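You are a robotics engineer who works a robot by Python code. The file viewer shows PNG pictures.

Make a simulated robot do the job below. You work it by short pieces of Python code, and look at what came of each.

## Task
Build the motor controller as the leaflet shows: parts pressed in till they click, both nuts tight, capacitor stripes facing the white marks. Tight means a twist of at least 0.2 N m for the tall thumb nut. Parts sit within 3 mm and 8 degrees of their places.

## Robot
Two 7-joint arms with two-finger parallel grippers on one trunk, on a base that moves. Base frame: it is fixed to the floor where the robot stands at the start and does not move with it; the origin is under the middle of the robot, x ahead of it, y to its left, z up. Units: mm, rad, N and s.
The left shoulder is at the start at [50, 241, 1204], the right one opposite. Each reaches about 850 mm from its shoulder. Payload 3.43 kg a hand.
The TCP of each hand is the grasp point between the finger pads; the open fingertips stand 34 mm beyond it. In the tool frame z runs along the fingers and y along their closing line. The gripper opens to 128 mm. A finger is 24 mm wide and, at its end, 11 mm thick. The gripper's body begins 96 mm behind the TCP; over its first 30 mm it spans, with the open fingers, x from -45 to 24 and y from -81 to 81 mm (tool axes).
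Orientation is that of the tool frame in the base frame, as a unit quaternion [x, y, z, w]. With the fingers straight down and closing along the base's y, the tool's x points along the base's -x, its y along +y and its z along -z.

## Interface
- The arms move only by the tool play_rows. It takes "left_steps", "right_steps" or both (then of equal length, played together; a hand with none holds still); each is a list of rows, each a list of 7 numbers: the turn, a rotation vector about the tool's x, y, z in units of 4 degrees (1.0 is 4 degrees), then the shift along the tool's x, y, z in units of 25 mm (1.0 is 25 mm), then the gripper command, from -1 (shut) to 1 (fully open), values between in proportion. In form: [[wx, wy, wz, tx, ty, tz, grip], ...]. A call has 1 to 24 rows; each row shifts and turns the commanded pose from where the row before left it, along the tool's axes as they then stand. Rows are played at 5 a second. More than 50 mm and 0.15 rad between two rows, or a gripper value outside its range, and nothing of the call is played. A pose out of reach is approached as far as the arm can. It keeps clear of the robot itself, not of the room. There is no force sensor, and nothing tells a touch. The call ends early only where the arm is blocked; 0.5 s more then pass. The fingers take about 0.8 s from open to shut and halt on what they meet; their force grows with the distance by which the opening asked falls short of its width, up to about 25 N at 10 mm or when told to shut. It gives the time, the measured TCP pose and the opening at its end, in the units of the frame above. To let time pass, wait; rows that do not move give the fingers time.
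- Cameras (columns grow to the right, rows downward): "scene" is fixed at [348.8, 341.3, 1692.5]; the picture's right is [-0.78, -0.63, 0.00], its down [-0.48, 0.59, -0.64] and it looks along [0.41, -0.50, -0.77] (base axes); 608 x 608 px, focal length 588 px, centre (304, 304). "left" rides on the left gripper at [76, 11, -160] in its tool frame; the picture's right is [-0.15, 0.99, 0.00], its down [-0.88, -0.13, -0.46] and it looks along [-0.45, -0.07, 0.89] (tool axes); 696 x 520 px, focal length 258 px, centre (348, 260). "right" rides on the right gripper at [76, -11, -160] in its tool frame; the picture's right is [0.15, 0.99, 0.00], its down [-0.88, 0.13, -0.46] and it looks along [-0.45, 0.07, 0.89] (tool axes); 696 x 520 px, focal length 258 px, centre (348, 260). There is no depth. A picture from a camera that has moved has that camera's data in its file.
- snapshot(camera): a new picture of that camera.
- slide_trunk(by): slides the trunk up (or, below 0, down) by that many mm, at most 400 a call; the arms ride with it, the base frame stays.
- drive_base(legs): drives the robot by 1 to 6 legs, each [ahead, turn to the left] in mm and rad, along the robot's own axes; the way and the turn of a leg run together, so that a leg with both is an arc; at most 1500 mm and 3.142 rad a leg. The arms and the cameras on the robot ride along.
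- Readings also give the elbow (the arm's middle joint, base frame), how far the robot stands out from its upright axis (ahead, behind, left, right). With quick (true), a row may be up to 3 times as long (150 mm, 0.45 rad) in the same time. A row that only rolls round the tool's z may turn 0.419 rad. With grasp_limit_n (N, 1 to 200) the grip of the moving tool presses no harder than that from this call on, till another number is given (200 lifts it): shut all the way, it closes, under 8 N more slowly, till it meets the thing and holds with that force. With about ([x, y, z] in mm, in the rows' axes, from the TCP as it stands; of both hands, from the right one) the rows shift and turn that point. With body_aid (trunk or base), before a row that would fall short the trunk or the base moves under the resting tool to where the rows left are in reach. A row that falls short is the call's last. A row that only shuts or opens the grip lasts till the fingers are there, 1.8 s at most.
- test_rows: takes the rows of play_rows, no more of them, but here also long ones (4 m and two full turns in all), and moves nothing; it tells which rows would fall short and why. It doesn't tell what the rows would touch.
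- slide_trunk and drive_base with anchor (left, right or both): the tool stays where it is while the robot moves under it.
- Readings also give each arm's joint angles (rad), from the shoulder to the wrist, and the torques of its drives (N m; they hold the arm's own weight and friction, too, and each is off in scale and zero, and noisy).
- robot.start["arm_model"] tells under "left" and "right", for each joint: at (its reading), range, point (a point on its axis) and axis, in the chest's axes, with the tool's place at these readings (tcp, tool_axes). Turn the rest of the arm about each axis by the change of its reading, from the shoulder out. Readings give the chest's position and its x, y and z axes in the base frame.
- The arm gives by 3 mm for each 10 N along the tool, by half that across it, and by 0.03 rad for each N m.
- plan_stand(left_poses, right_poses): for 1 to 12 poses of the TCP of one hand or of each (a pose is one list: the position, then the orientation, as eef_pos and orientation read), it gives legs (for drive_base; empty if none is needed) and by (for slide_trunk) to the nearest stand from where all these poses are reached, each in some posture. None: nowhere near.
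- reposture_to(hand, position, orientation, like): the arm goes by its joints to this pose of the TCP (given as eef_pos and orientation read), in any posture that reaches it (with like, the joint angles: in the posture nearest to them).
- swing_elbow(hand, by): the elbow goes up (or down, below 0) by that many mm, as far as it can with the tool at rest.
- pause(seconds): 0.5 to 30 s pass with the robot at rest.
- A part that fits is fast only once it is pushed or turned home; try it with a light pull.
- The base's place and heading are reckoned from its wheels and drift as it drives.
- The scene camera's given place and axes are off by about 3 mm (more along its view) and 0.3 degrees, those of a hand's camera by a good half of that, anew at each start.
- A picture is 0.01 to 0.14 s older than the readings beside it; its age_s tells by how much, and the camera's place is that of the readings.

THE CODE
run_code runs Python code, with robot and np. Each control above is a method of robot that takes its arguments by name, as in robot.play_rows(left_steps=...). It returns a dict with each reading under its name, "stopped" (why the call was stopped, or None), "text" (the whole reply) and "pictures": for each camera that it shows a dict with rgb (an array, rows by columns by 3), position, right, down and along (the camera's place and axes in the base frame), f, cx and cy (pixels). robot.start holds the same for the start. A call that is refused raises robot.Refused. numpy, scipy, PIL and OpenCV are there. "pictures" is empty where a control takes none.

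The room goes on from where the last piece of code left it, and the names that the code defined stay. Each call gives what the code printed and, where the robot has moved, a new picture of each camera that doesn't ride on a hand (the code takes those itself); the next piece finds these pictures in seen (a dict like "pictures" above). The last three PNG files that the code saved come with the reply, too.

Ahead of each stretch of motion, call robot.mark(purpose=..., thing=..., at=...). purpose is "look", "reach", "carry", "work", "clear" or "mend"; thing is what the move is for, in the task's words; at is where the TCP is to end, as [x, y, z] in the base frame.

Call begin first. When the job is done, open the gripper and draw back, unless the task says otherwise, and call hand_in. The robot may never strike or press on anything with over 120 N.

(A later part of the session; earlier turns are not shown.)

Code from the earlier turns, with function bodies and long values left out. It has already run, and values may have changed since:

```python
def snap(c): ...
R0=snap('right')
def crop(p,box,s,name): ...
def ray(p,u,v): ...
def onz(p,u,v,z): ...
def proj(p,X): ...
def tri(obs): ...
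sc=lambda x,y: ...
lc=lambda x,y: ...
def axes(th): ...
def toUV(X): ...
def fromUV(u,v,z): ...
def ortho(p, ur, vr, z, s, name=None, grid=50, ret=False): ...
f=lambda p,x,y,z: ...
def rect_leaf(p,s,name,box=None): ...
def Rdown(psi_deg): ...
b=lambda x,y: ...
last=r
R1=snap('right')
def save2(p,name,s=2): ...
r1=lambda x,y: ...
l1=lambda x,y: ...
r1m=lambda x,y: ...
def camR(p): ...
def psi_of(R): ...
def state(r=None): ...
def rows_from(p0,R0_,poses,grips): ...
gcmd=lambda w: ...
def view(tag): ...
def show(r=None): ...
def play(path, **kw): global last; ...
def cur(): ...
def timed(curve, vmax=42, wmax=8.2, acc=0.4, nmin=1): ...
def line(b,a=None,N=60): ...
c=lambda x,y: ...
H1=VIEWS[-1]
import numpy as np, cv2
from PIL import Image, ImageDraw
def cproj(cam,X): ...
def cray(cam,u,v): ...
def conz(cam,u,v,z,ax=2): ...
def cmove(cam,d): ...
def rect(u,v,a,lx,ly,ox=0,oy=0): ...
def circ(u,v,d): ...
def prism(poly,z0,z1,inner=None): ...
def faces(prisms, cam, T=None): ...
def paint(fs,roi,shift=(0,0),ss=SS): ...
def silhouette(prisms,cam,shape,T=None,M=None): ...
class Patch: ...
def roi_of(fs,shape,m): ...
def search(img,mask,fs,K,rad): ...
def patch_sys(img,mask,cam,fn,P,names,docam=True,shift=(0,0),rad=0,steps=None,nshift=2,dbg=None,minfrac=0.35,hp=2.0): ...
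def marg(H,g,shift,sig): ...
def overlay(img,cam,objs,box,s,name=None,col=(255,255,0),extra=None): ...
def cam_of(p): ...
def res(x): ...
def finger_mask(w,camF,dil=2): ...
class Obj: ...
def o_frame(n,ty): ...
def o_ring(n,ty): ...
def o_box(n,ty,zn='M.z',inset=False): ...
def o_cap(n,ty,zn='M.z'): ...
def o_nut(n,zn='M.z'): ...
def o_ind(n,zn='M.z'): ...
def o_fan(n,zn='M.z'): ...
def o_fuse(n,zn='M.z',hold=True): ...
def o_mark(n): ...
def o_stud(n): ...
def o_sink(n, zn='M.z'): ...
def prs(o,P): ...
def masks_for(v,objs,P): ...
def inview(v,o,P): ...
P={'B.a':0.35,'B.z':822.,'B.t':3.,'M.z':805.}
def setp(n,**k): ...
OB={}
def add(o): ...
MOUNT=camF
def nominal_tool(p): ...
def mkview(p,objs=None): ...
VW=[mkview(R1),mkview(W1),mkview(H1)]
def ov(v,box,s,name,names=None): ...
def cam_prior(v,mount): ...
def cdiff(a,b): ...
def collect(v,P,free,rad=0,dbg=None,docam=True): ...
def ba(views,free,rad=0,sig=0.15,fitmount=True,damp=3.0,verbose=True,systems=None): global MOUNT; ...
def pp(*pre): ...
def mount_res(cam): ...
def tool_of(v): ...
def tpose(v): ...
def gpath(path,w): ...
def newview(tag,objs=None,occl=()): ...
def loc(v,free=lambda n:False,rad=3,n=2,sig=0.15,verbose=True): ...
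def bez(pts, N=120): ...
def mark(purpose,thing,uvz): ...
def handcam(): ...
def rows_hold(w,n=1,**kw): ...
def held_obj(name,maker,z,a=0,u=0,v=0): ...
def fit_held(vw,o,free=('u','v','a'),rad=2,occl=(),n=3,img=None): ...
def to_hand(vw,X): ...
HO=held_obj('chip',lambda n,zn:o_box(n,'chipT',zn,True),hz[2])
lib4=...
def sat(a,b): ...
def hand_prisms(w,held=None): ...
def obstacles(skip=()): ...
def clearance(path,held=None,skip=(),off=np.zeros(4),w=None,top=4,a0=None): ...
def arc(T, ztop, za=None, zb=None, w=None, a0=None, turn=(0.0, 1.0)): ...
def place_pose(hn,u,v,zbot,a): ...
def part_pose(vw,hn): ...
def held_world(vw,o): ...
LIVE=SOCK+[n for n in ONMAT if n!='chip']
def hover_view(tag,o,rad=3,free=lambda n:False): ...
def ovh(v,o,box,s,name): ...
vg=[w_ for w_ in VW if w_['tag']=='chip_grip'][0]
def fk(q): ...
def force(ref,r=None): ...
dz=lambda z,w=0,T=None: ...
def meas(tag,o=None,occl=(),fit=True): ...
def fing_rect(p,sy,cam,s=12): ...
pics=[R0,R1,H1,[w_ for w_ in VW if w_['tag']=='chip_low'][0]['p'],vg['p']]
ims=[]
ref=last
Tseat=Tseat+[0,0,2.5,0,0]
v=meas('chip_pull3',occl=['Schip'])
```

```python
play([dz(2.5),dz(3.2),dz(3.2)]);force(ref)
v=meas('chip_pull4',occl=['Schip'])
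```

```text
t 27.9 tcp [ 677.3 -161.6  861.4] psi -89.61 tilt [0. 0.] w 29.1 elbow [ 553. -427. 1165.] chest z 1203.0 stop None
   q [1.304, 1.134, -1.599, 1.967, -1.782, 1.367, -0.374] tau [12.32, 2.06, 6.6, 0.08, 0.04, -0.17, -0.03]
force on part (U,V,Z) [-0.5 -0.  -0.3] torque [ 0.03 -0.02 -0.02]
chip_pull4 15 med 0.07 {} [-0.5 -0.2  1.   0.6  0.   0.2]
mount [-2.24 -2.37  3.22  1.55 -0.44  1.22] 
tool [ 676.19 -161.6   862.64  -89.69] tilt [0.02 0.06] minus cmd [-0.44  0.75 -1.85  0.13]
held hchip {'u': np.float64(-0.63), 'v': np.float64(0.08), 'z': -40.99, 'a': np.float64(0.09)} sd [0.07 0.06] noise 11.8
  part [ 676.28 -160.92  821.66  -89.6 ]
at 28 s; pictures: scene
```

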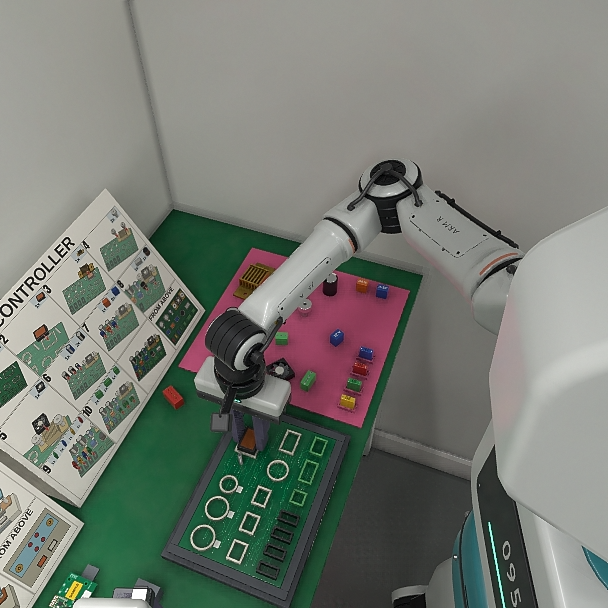

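```python
Tseat=Tseat+[0.45,0,0,0,0]
play([dz(8),dz(10),dz(6),dz(2.5),dz(0),dz(-3),dz(-6),dz(-9),dz(-12),dz(-14),dz(-14)]);force(ref)
v=meas('chip_press5',occl=['Schip'])
if not last['stopped']:
    play([dz(-10),dz(-5),dz(-1.5),dz(0)]);force(ref)
    play([dz(0),dz(0),dz(1),dz(2),dz(3),dz(4)],grasp_limit_n=1);force(ref)
    v=meas('chip_slip',occl=['Schip'])
crop(v['p'],(290,160,410,300),10,'b.png')
```

```text
t 30.2 tcp [ 677.3 -161.2  860.7] psi -89.77 tilt [ 0.14 -0.19] w 29.2 elbow [ 556. -425. 1162.] chest z 1203.4 stop None
   q [1.321, 1.127, -1.63, 1.951, -1.78, 1.351, -0.375] tau [1.52, -2.08, -2.1, -1.58, -0.61, -2.3, -0.01]
force on part (U,V,Z) [  4.6   8.1 -39.3] torque [-0.12 -0.16 -0.03]
chip_press5 15 med 0.08 {} [-0.7 -0.   0.4  0.9 -0.3  0.1]
mount [-2.24 -2.37  3.22  1.55 -0.44  1.21] 
tool [ 676.94 -161.33  860.3   -89.7 ] tilt [ 0.19 -0.04] minus cmd [-0.14  1.01 13.02  0.12]
held hchip {'u': np.float64(-0.19), 'v': np.float64(0.1), 'z': -40.99, 'a': np.float64(0.09)} sd [0.05 0.06] noise 14.2
  part [ 677.17 -161.18  819.32  -89.61]
t 31.2 tcp [ 677.4 -161.2  860.9] psi -89.52 tilt [0. 0.] w 28.7 elbow [ 554. -426. 1167.] chest z 1202.2 stop None
   q [1.325, 1.133, -1.627, 1.962, -1.777, 1.356, -0.372] tau [11.98, 2.25, 7.43, 0.07, 0.03, -0.2, -0.14]
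force on part (U,V,Z) [-0.3 -0.1  1. ] torque [0.08 0.02 0.08]
t 32.5 tcp [ 676.7 -162.6  864.9] psi -89.52 tilt [0. 0.] w 29.7 elbow [ 554. -427. 1167.] chest z 1202.5 stop None
   q [1.328, 1.134, -1.621, 1.965, -1.772, 1.363, -0.374] tau [12.79, 1.9, 6.97, 0.05, 0.05, -0.15, -0.11]
force on part (U,V,Z) [-0.4 -0.1  1. ] torque [0.03 0.02 0.06]
chip_slip 15 med 0.08 {} [-0.   0.7 -0.2  0.7 -2.  -0.3]
mount [-2.24 -2.37  3.22  1.55 -0.44  1.21] 
tool [ 676.73 -161.79  864.09  -89.71] tilt [0.05 0.09] minus cmd [-0.35  0.55 -1.2   0.11]
held hchip {'u': np.float64(-0.4), 'v': np.float64(0.14), 'z': -40.99, 'a': np.float64(0.09)} sd [0.08 0.06] noise 12.3
  part [ 676.9  -161.33  823.1   -89.62]
at 33 s; pictures: scene, b.png
```

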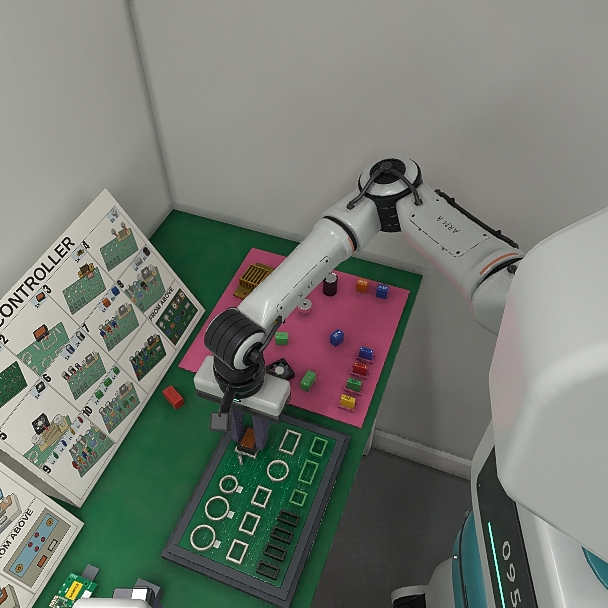

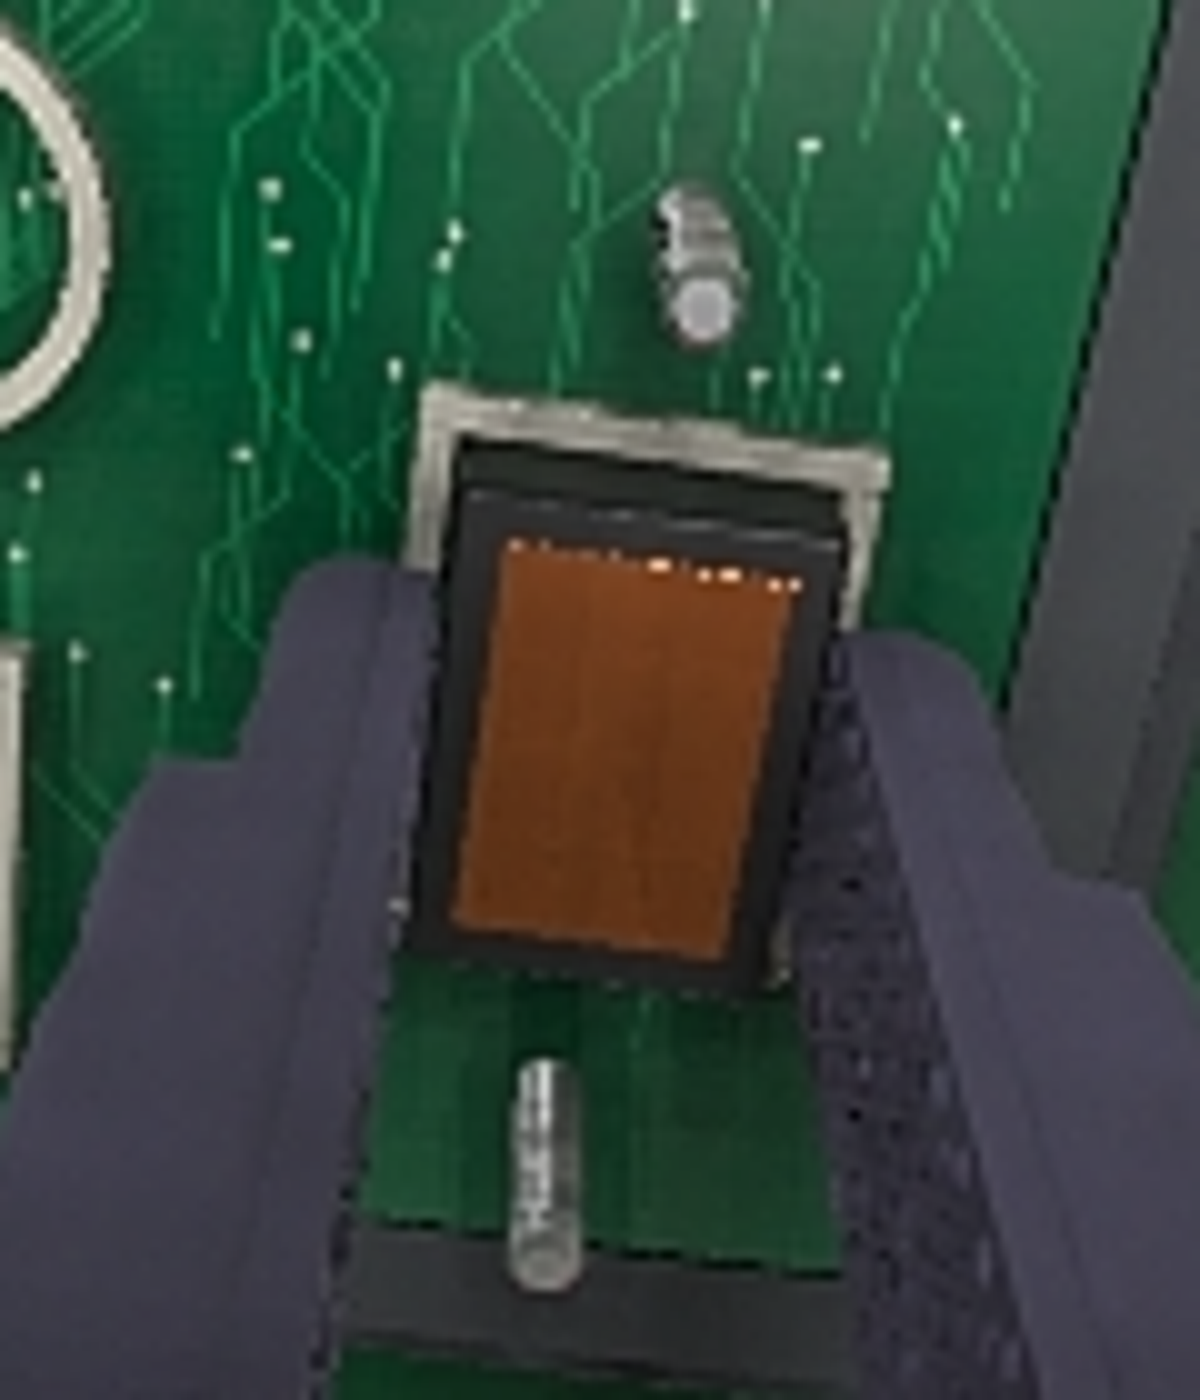

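```python
play([dz(8),dz(9),dz(5),dz(2),dz(0),dz(-3),dz(-6),dz(-6),dz(-2.5),dz(-0.5)],grasp_limit_n=200)
mark('clear','power chip',dz(30))
play([dz(-0.3,40),dz(-0.3,40),dz(3,40),dz(12,40)])
v=newview('chip_done',list(LIVE)+['chip']);
def o_seated(n,maker,sock):
    base=maker;so=OB[sock]
    def fn(P):
        s=so.fn(P);zt=s[0][2]
        return s+[(pl,max(z0,zt),z1,i) for pl,z0,z1,i in base.fn(P) if z1>zt]
    return Obj(n,fn,list(dict.fromkeys(base.names+so.names)))
OB['chip']=o_seated('chip',o_box('chip','chipT','chip.z',True),'Schip')
LIVE=[n for n in LIVE if n!='Schip']+['chip'];v['objs']=list(LIVE)
off=loc(v,lambda n:n in('chip.u','chip.v','chip.a'),rad=2);pp('chip','Schip')
ovh(v,None,(290,150,410,290),10,'a.png')
```

```text
t 34.7 tcp [ 676.4 -162.2  860.9] psi -89.52 tilt [0. 0.] w 28.9 elbow [ 553. -426. 1165.] chest z 1202.3 stop None
   q [1.318, 1.131, -1.62, 1.96, -1.78, 1.358, -0.374] tau [12.09, 2.2, 6.17, 0.08, -0.05, -0.29, -0.07]
t 36.4 tcp [ 677.1 -161.1  873.1] psi -89.52 tilt [0. 0.] w 40.1 elbow [ 554. -429. 1167.] chest z 1202.5 stop None
   q [1.337, 1.14, -1.602, 1.976, -1.761, 1.386, -0.372] tau [12.62, 1.66, 6.76, 0.03, 0.09, -0.16, -0.08]
chip_done 16 med 0.04 {'studL': 0.7} [-0.1 -0.2  0.3 -0.1 -2.  -0.7]
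mount [-2.24 -2.37  3.22  1.55 -0.44  1.21] max step 0.09
tool [ 676.9  -161.49  872.64  -89.69] tilt [ 0.07 -0.01] minus cmd [-0.18  0.86 -0.64  0.13]
Schip: u=676.75 v=-161.18 | chip: u=676.93 v=-161.45 a=-90.14 z=819.75
at 36 s; pictures: scene, a.png
```

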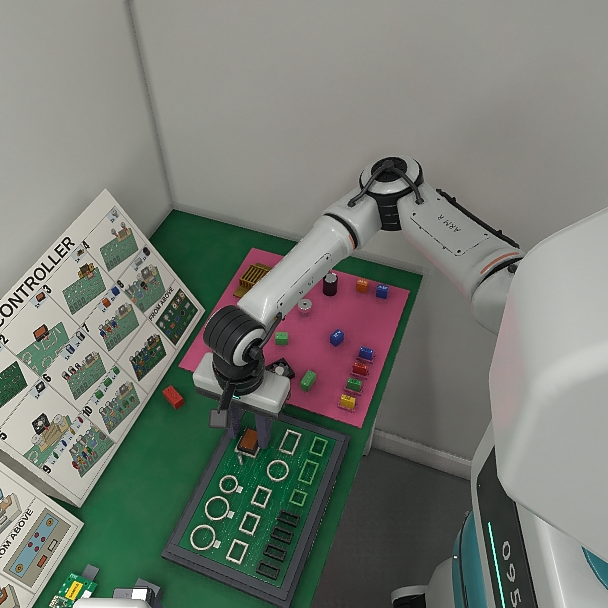

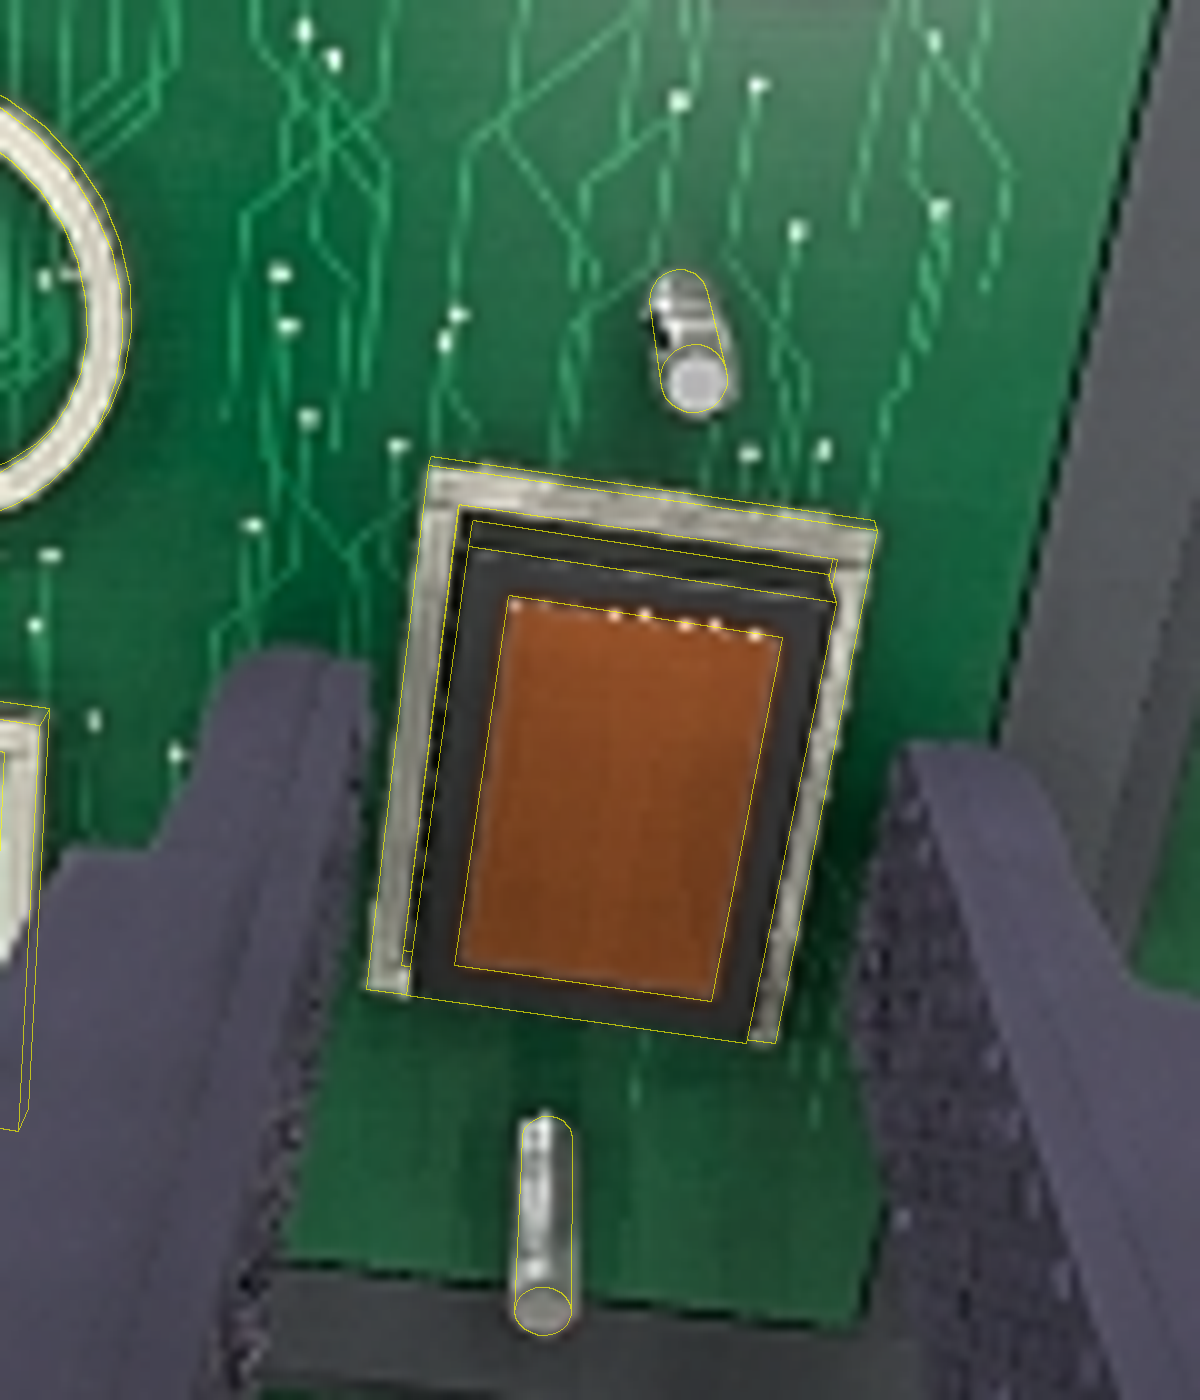

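```python
lib4=lib4.replace("24,11),-34,10)","24,11),-36.5,10)");exec(lib4)
OFF=np.array([-0.1,0.7,-0.9,0.1])
T=np.r_[np.array([P['sink.u'],P['sink.v'],880,P['sink.a']-180])-OFF,60]
path=timed(arc(T,905,za=885,zb=885),vmax=38,acc=0.35)
clearance(path,off=OFF);print(play(path,test=True))
mark('reach','heat sink',[T[0],T[1],850])
play(path)
v=newview('sink_hover',[n for n in LIVE if n not in('sink','ind')],['sink','ind']);off=loc(v)
ovh(v,None,(0,0,696,400),2,'a.png');crop(v['p'],(290,130,420,310),8,'b.png')
```

```text
clear [('chip', (12.7, 'finger', 0)), ('sink', (14.8, 'finger', 13)), ('studR', (18.5, 'finger', 3)), ('jig', (19.3, 'finger', 0))]
every row is in reach
t 39.7 tcp [ 824.3 -496.   880. ] psi -94.76 tilt [-0.1  -0.06] w 60.1 elbow [ 533. -448. 1174.] chest z 1204.0 stop None
   q [1.307, 1.236, -1.517, 0.808, -1.497, 1.368, -1.573] tau [11.2, 4.94, 4.23, -1.06, 0.04, -0.27, -0.03]
sink_hover 9 med 0.76 {'nutA': 1.0, 'nutB': 0.9, 'capB': 1.2, 'capC': 1.0, 't3': 0.8} [ 0.7  0.7 -1.3 -2.2  0.9  0.9]
mount [-2.24 -2.37  3.22  1.55 -0.44  1.21] 
tool [ 824.29 -495.86  878.8   -94.97] tilt [ 0.04 -0.21] minus cmd [ 0.61  1.54 -2.1   0.33]
at 40 s; pictures: scene, a.png, b.png
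```

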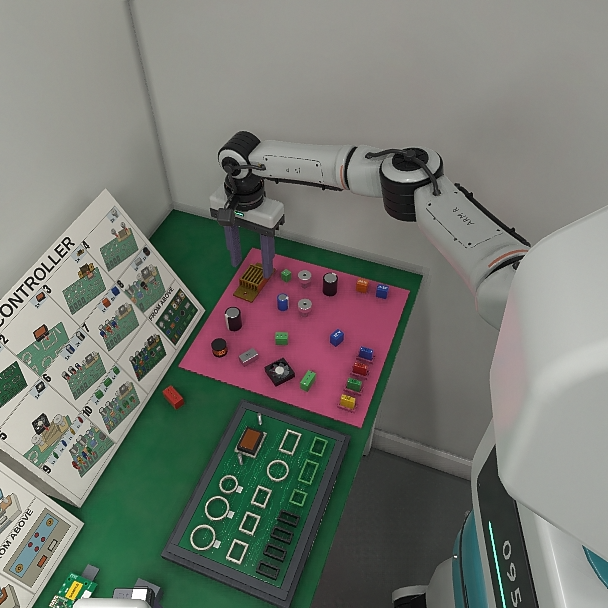

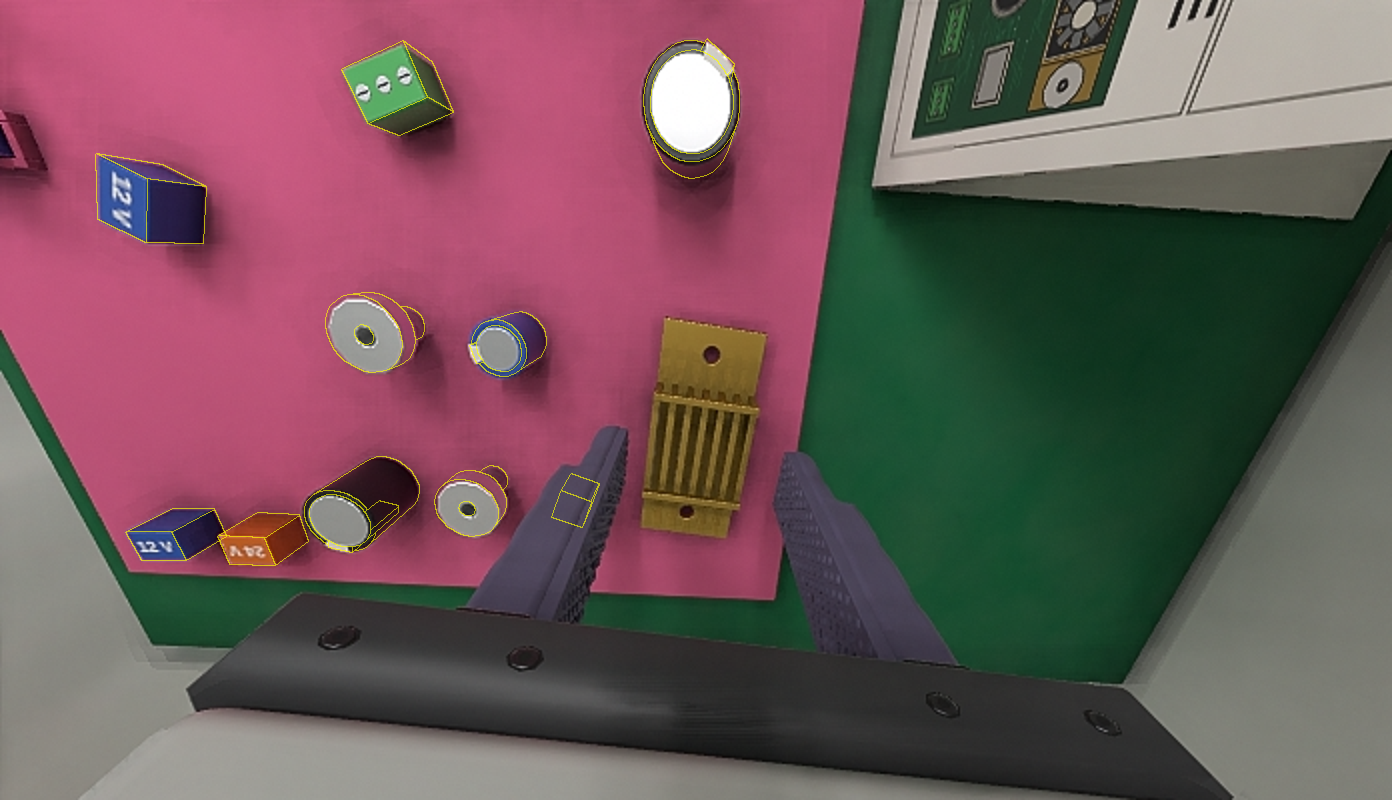

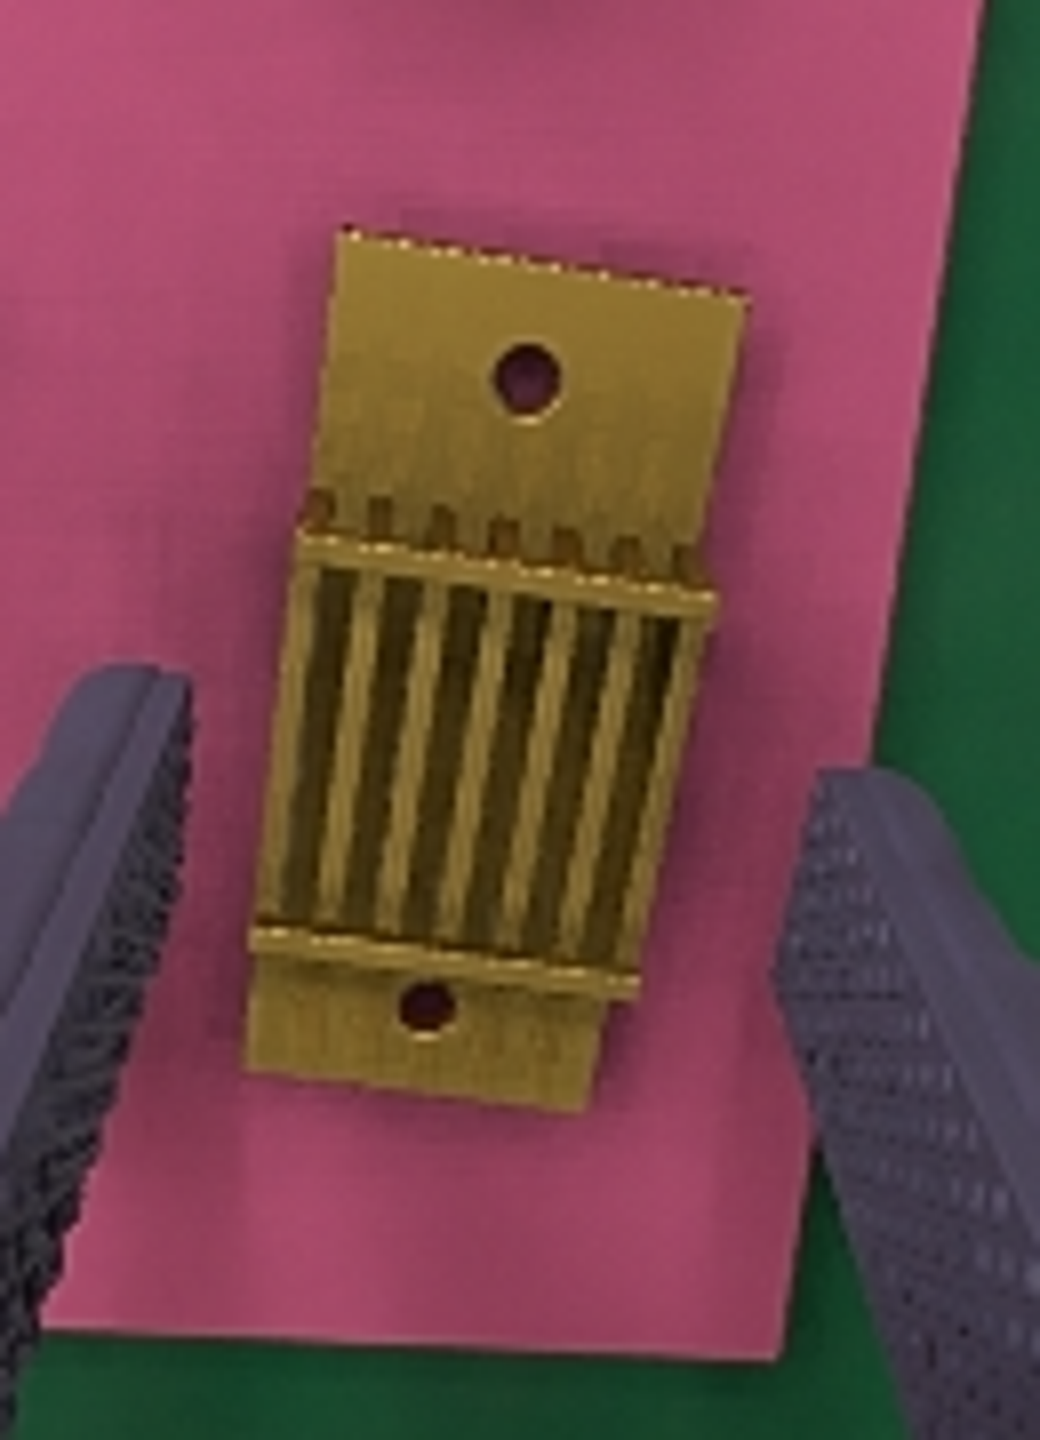

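```python
def o_sink(n,zn='M.z',holes=True):
    def fn(P):
        z=P[zn];u,v,a=P[n+'.u'],P[n+'.v'],P[n+'.a'];w=P['sink.w'];t=P['sinkB.h'];h=P['sink.h'];e=np.array([np.cos(np.radians(a)),np.sin(np.radians(a))])
        o=[prism(rect(u,v,a,P['sink.l'],w),z,z+t)]
        if holes:
            for sg in (-1,1):
                c=np.array([u,v])+sg*e*P['sinkO.l']/2;o.append(prism(circ(*c,P['sinkO.d']),z+t,z+t))
        o.append(prism(rect(u,v,a,P['sinkF.l'],P['sinkF.w']),z+t,z+h))
        ft=P['sinkT.w']
        for k in range(7): o.append(prism(rect(u,v,a,P['sinkF.l'],ft,0,(k-3)*(P['sinkF.w']-ft)/6),z+h,z+h))
        for sg in (-1,1): o.append(prism(rect(u,v,a,P['sinkRT.l'],P['sinkR.w'],sg*(P['sinkR.l']+P['sinkRT.l'])/2),z+h,z+P['sinkR.h']))
        return o
    return Obj(n,fn,[n+'.u',n+'.v',n+'.a',zn,'sink.l','sink.w','sinkB.h','sink.h','sinkO.l','sinkO.d','sinkF.l','sinkF.w','sinkT.w','sinkRT.l','sinkR.l','sinkR.w','sinkR.h'])
setp('sink',h=26,l=100,w=44);setp('sinkF',l=44,w=43.5);setp('sinkT',w=2.5);setp('sinkRT',l=2.5);setp('sinkR',l=41.5,w=44,h=29.5);setp('sinkO',l=76,d=7.4)
OB['sink']=o_sink('sink')
v['objs']=[n for n in LIVE if n!='ind'];v['occl']=['ind']
byt=lambda t:[w_ for w_ in VW if w_['tag']==t][-1]
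OB['chipM']=o_box('chipM','chipT');setp('chipM',u=566,v=-447,a=-44.4)
for t in('chip_low','chip_pre','chip_grip'): byt(t)['occl']=['chipM','ind']
BAV=[byt(t) for t in ['R1','way1','chip_hover','S0','L1','chip_low','chip_pre','chip_over','chip_done','sink_hover']]
NOF={'chip.z'}
ba(BAV,lambda n:n not in NOF,verbose=False,rad=2,sig=0.25);ba(BAV,lambda n:n not in NOF,verbose=False);ba(BAV,lambda n:n not in NOF)
pp()
ovh(v,None,(290,130,420,310),8,'b.png');ov(byt('R1'),(20,155,110,225),14,'a.png')
```

```text
R1 37 med 0.11 {} [ 0.1 -0.6  0.1 -0.1  0.6 -1.5]
way1 33 med 0.15 {'studR': 0.6} [ 0.1 -0.1  0.3  0.2  0.8 -0.1]
chip_hover 12 med 0.09 {} [ 0.1  0.2 -0.1  0.8  1.4  0.9]
S0 39 med 0.12 {} [-0.3  1.1  3.2 -0.3  0.4  2.9]
L1 25 med 0.14 {} [ 0.9 -0.7 -1.1 -0.6  5.2 -1.7]
chip_low 9 med 0.09 {} [ 0.1 -0.  -0.3  0.2 -0.   0.8]
chip_pre 8 med 0.11 {} [-0.8  0.7 -0.3  0.3 -2.2  0.4]
chip_over 15 med 0.04 {} [ 0.1 -0.2  0.4  0.4 -1.1 -1.2]
chip_done 16 med 0.04 {} [-0.3 -0.4  0.6 -0.9 -1.6 -1.1]
sink_hover 10 med 0.10 {} [ 0.6  0.3 -0.9  1.5  2.8  0.6]
mount [-2.07 -2.63  3.18  0.39 -1.02  0.99] max step 0.49
B: a=0.40 z=820.49 t=2.75 | M: z=803.07 | Scap1: u=677.40 v=2.18 | Scap2: u=677.69 v=-43.72 | Scap3: u=677.95 v=-83.62 | Sind: u=616.29 v=-131.95 | Scap: di=30.53 h=5.20 | Ssm: di=22.67 h=4.77 | SindT: di=28.58 h=4.06 | Srel1: u=622.56 v=1.91 | Srel2: u=622.77 v=-41.02 | Srel3: u=623.02 v=-83.97 | Scan: u=616.61 v=-183.58 | Schip: u=676.34 v=-161.35 | St2: u=570.34 v=-102.15 | St4: u=570.45 v=-146.10 | St3: u=570.78 v=-191.91 | Sf1: u=571.67 v=9.51 | Sf2: u=571.87 v=-16.43 | Sf3: u=572.12 v=-42.35 | Sf4: u=572.25 v=-68.23 | Srel: li=17.05 wi=23.05 h=4.99 | ScanT: li=19.02 wi=33.00 h=4.57 | SchipT: li=31.01 wi=41.00 h=3.20 | St2T: li=15.96 wi=16.16 h=6.24 | St4T: li=15.99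 wi=31.39 h=5.80 | St3T: li=15.97 wi=23.83 h=6.09 | Sf: li=24.78 wi=9.98 h=9.61 | mk1: u=653.89 v=2.10 | mk2: u=654.43 v=-44.11 | mk3: u=658.85 v=-83.90 | mark: l=5.48 w=9.98 | studL: u=676.05 v=-123.07 | studR: u=676.45 v=-198.68 | stud: d=4.66 h=29.82 | chip: u=676.58 v=-161.99 a=-89.87 z=819.75 | relB1: u=570.66 v=-557.05 a=3.93 | relO: u=612.35 v=-557.44 a=1.01 | relB2: u=617.17 v=-415.72 a=66.76 | can: u=753.71 v=-318.13 a=57.75 | t2: u=765.60 v=-528.03 a=70.58 | t3: u=712.86 v=-377.63 a=20.57 | t4: u=633.66 v=-308.56 a=81.95 | chipT: l=39.42 w=30.01 h=10.80 | chipTI: l=31.99 w=21.64 | rel: l=21.18 w=15.24 h=23.22 | canT: l=31.21 w=17.53 h=14.89 | t2T: l=14.18 w=14.28 h=20.28 | t3T: l=22.19 w=14.19 h=20.18 | t4T: l=29.45 w=14.35 h=20.32 | capA: u=813.01 v=-380.73 a=58.22 | capB: u=671.56 v=-529.93 a=-104.88 | capC: u=743.53 v=-456.84 a=-167.18 | cap: d=28.56 h=39.24 | capI: d=24.28 | sm: d=20.81 h=29.60 | smI: d=15.97 | nutA: u=724.02 v=-524.53 | nutB: u=696.34 v=-454.82 | nut: d=26.49 h=32.33 | nutS: d=13.65 | nutH: h=10.50 | ind: u=811.21 v=-315.45 d=27.44 h=24.52 | indC: d=24.59 | indF: h=2.80 | fan: u=688.67 v=-310.24 a=53.10 l=39.48 h=13.40 | fanH: d=15.50 h=12.92 | fY: u=554.42 v=-290.90 a=0.51 | fG: u=554.67 v=-326.72 a=0.41 | fR: u=554.83 v=-362.63 a=0.28 | fB: u=555.03 v=-398.56 a=0.63 | fuse: l=22.87 w=7.74 h=27.51 | hold: l=25.81 w=11.03 h=6.28 | sink: u=821.95 v=-495.30 a=84.89 l=99.39 w=43.52 h=25.86 | sinkB: h=4.85 | sinkO: l=74.99 d=6.92 | sinkF: l=44.86 w=42.74 | chip_old: u=609.71 | hchip: u=-0.40 v=0.14 a=0.09 z=-40.99 | sinkT: w=2.61 | sinkRT: l=3.28 | sinkR: l=40.08 w=42.97 h=27.20 | chipM: u=566.00 v=-447.00 a=-44.40
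at 40 s; pictures: b.png, a.png
```

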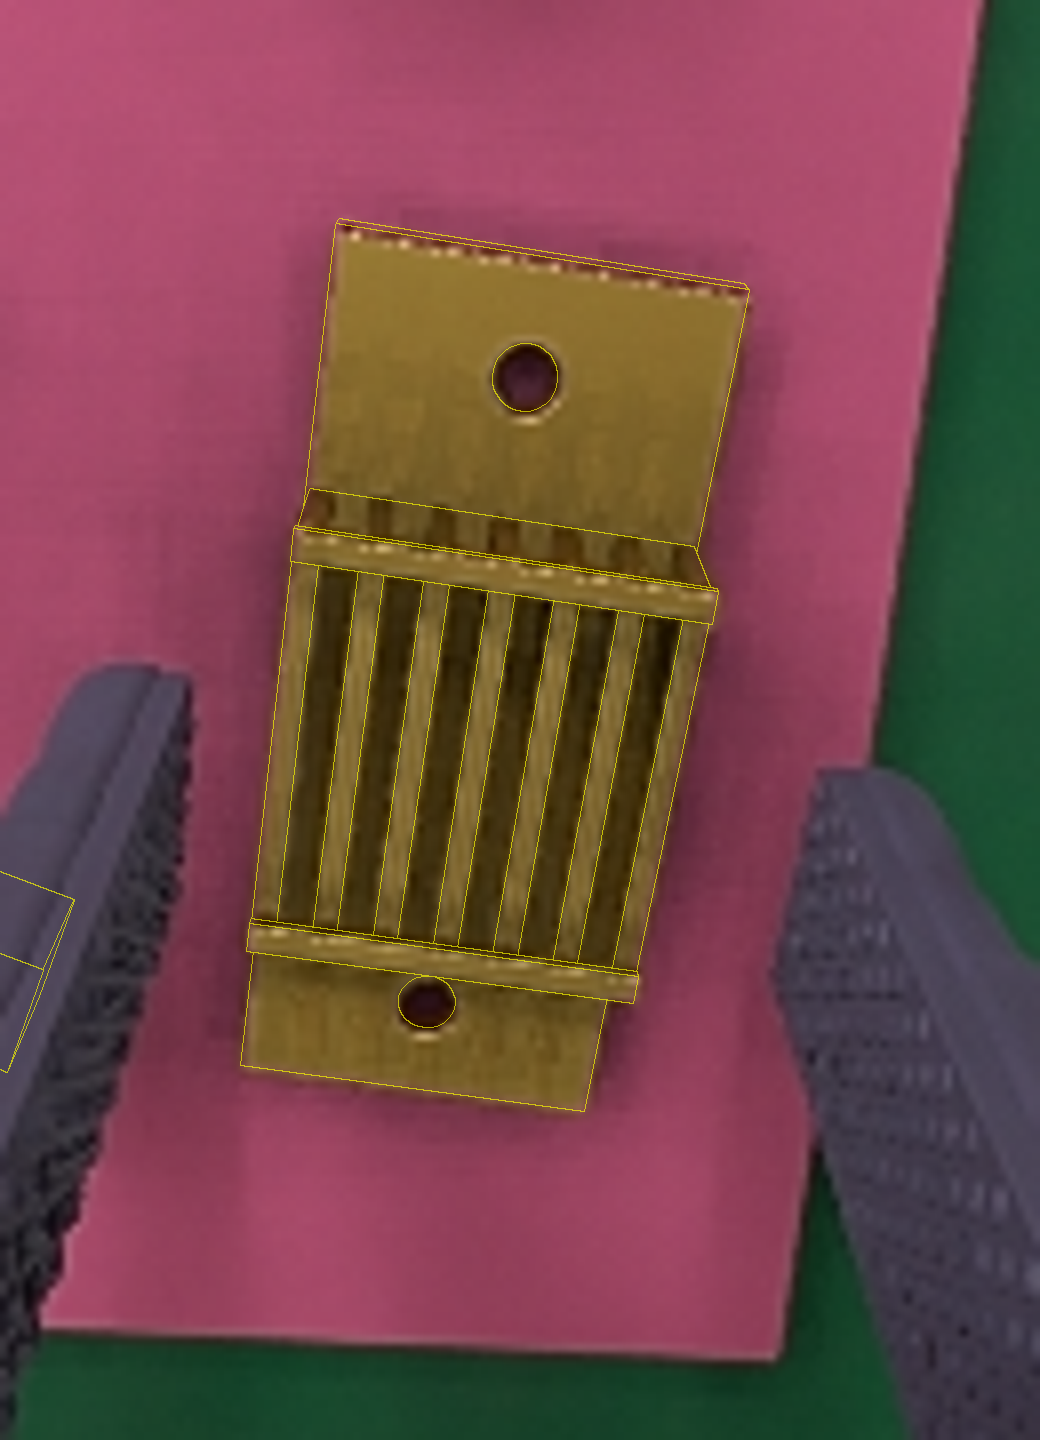

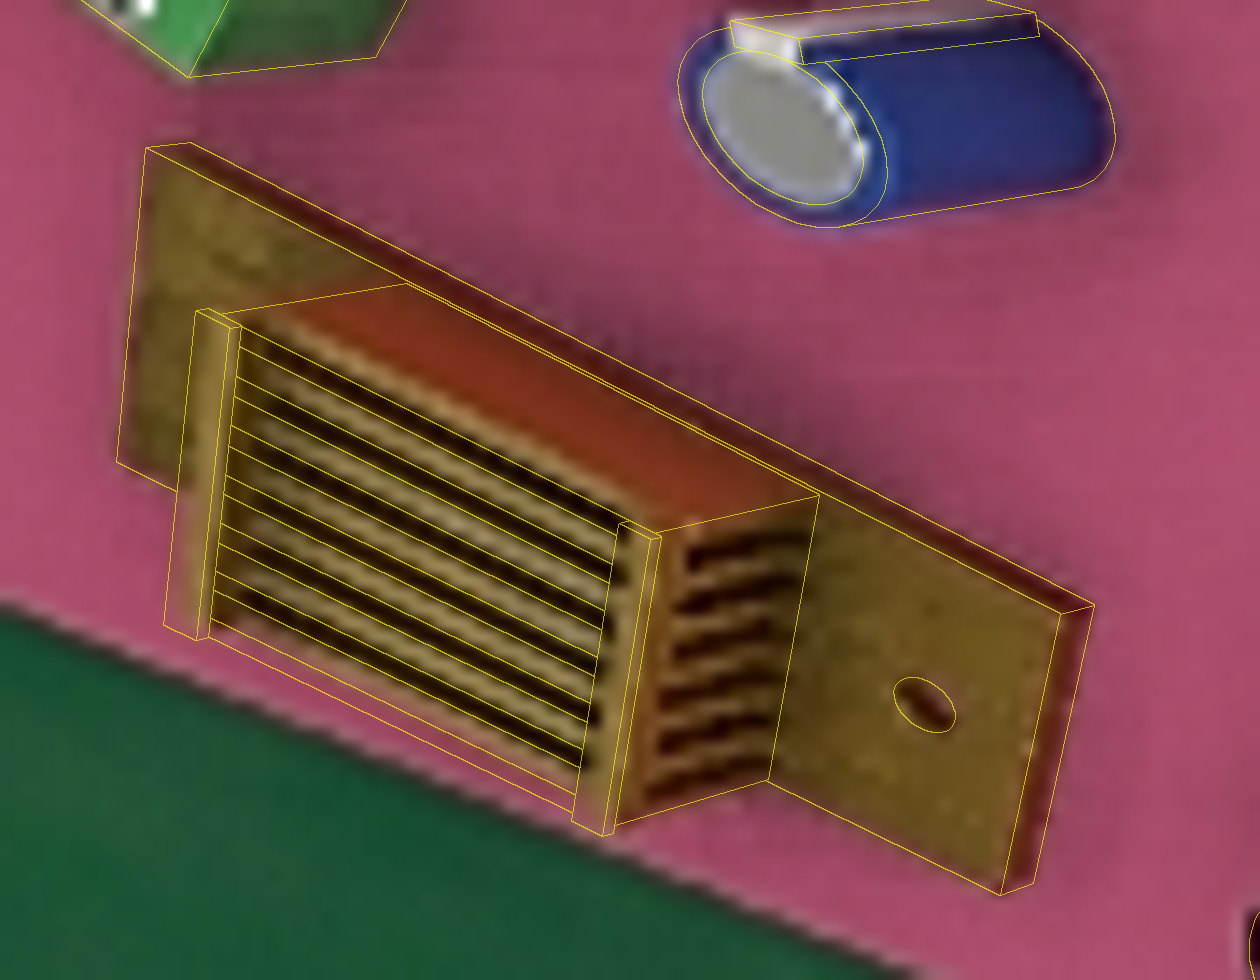

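```python
setp('sink',h=22,l=100,w=44,u=822.4,v=-496.3);setp('sinkF',l=46,w=43.8);setp('sinkRT',l=2.5);setp('sinkR',l=41.5,w=44,h=26);setp('sinkB',h=4);setp('sinkO',l=76)
NOF=set()
for i in range(4): ba(BAV,lambda n:n not in NOF,verbose=i==3);print(round(P['M.z'],2),round(P['B.z'],2))
pp('sink','sinkB','sinkO','sinkF','sinkT','sinkRT','sinkR','studL','studR','stud','Schip','chip','chipT','nut','nutH','nutS','fan')
ovh(v,None,(290,130,420,310),8,'b.png');ov(byt('R1'),(20,155,110,225),14,'a.png');ov(byt('S0'),(228,256,282,306),20,'c.png')
```

```text
803.28 820.58
803.36 820.62
803.46 820.66
R1 37 med 0.12 {} [ 0.  -0.6 -0.1 -0.3  0.3 -1.6]
way1 33 med 0.13 {} [ 0.2 -0.1  0.3  0.1  0.7 -0.1]
chip_hover 12 med 0.10 {} [0.1 0.2 0.  1.2 1.3 1.2]
S0 39 med 0.11 {} [-0.8  1.   2.3 -0.7 -0.5  2.7]
L1 26 med 0.15 {} [ 0.9 -1.  -1.4 -0.6  4.6 -1.9]
chip_low 9 med 0.11 {} [ 0.1 -0.  -0.2  0.8 -0.2  1.2]
chip_pre 8 med 0.14 {} [-0.8  0.9 -0.2  0.2 -2.9  0.4]
chip_over 15 med 0.04 {} [ 0.1 -0.3  0.4  0.3 -1.3 -1.2]
chip_done 16 med 0.04 {} [-0.3 -0.4  0.6 -1.4 -1.7 -1.1]
sink_hover 10 med 0.08 {} [ 0.7  0.3 -0.8  2.3  3.8  0.5]
mount [-2.04 -2.6   3.16  0.48 -1.13  1.  ] max step 0.37
803.52 820.75
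Schip: u=676.29 v=-161.40 | studL: u=676.10 v=-123.06 | studR: u=676.53 v=-198.79 | stud: d=4.86 h=29.33 | chip: u=676.71 v=-162.12 a=-89.78 z=819.81 | chipT: l=39.39 w=29.81 h=10.77 | nut: d=26.49 h=32.09 | nutS: d=13.90 | nutH: h=10.46 | fan: u=688.56 v=-310.18 a=53.13 l=39.43 h=13.36 | sink: u=821.91 v=-495.75 a=84.86 l=99.41 w=43.32 h=21.56 | sinkB: h=3.96 | sinkO: l=75.69 d=7.06 | sinkF: l=45.98 w=43.28 | sinkT: w=2.57 | sinkRT: l=3.01 | sinkR: l=40.63 w=43.10 h=25.03
at 40 s; pictures: b.png, a.png, c.png
```

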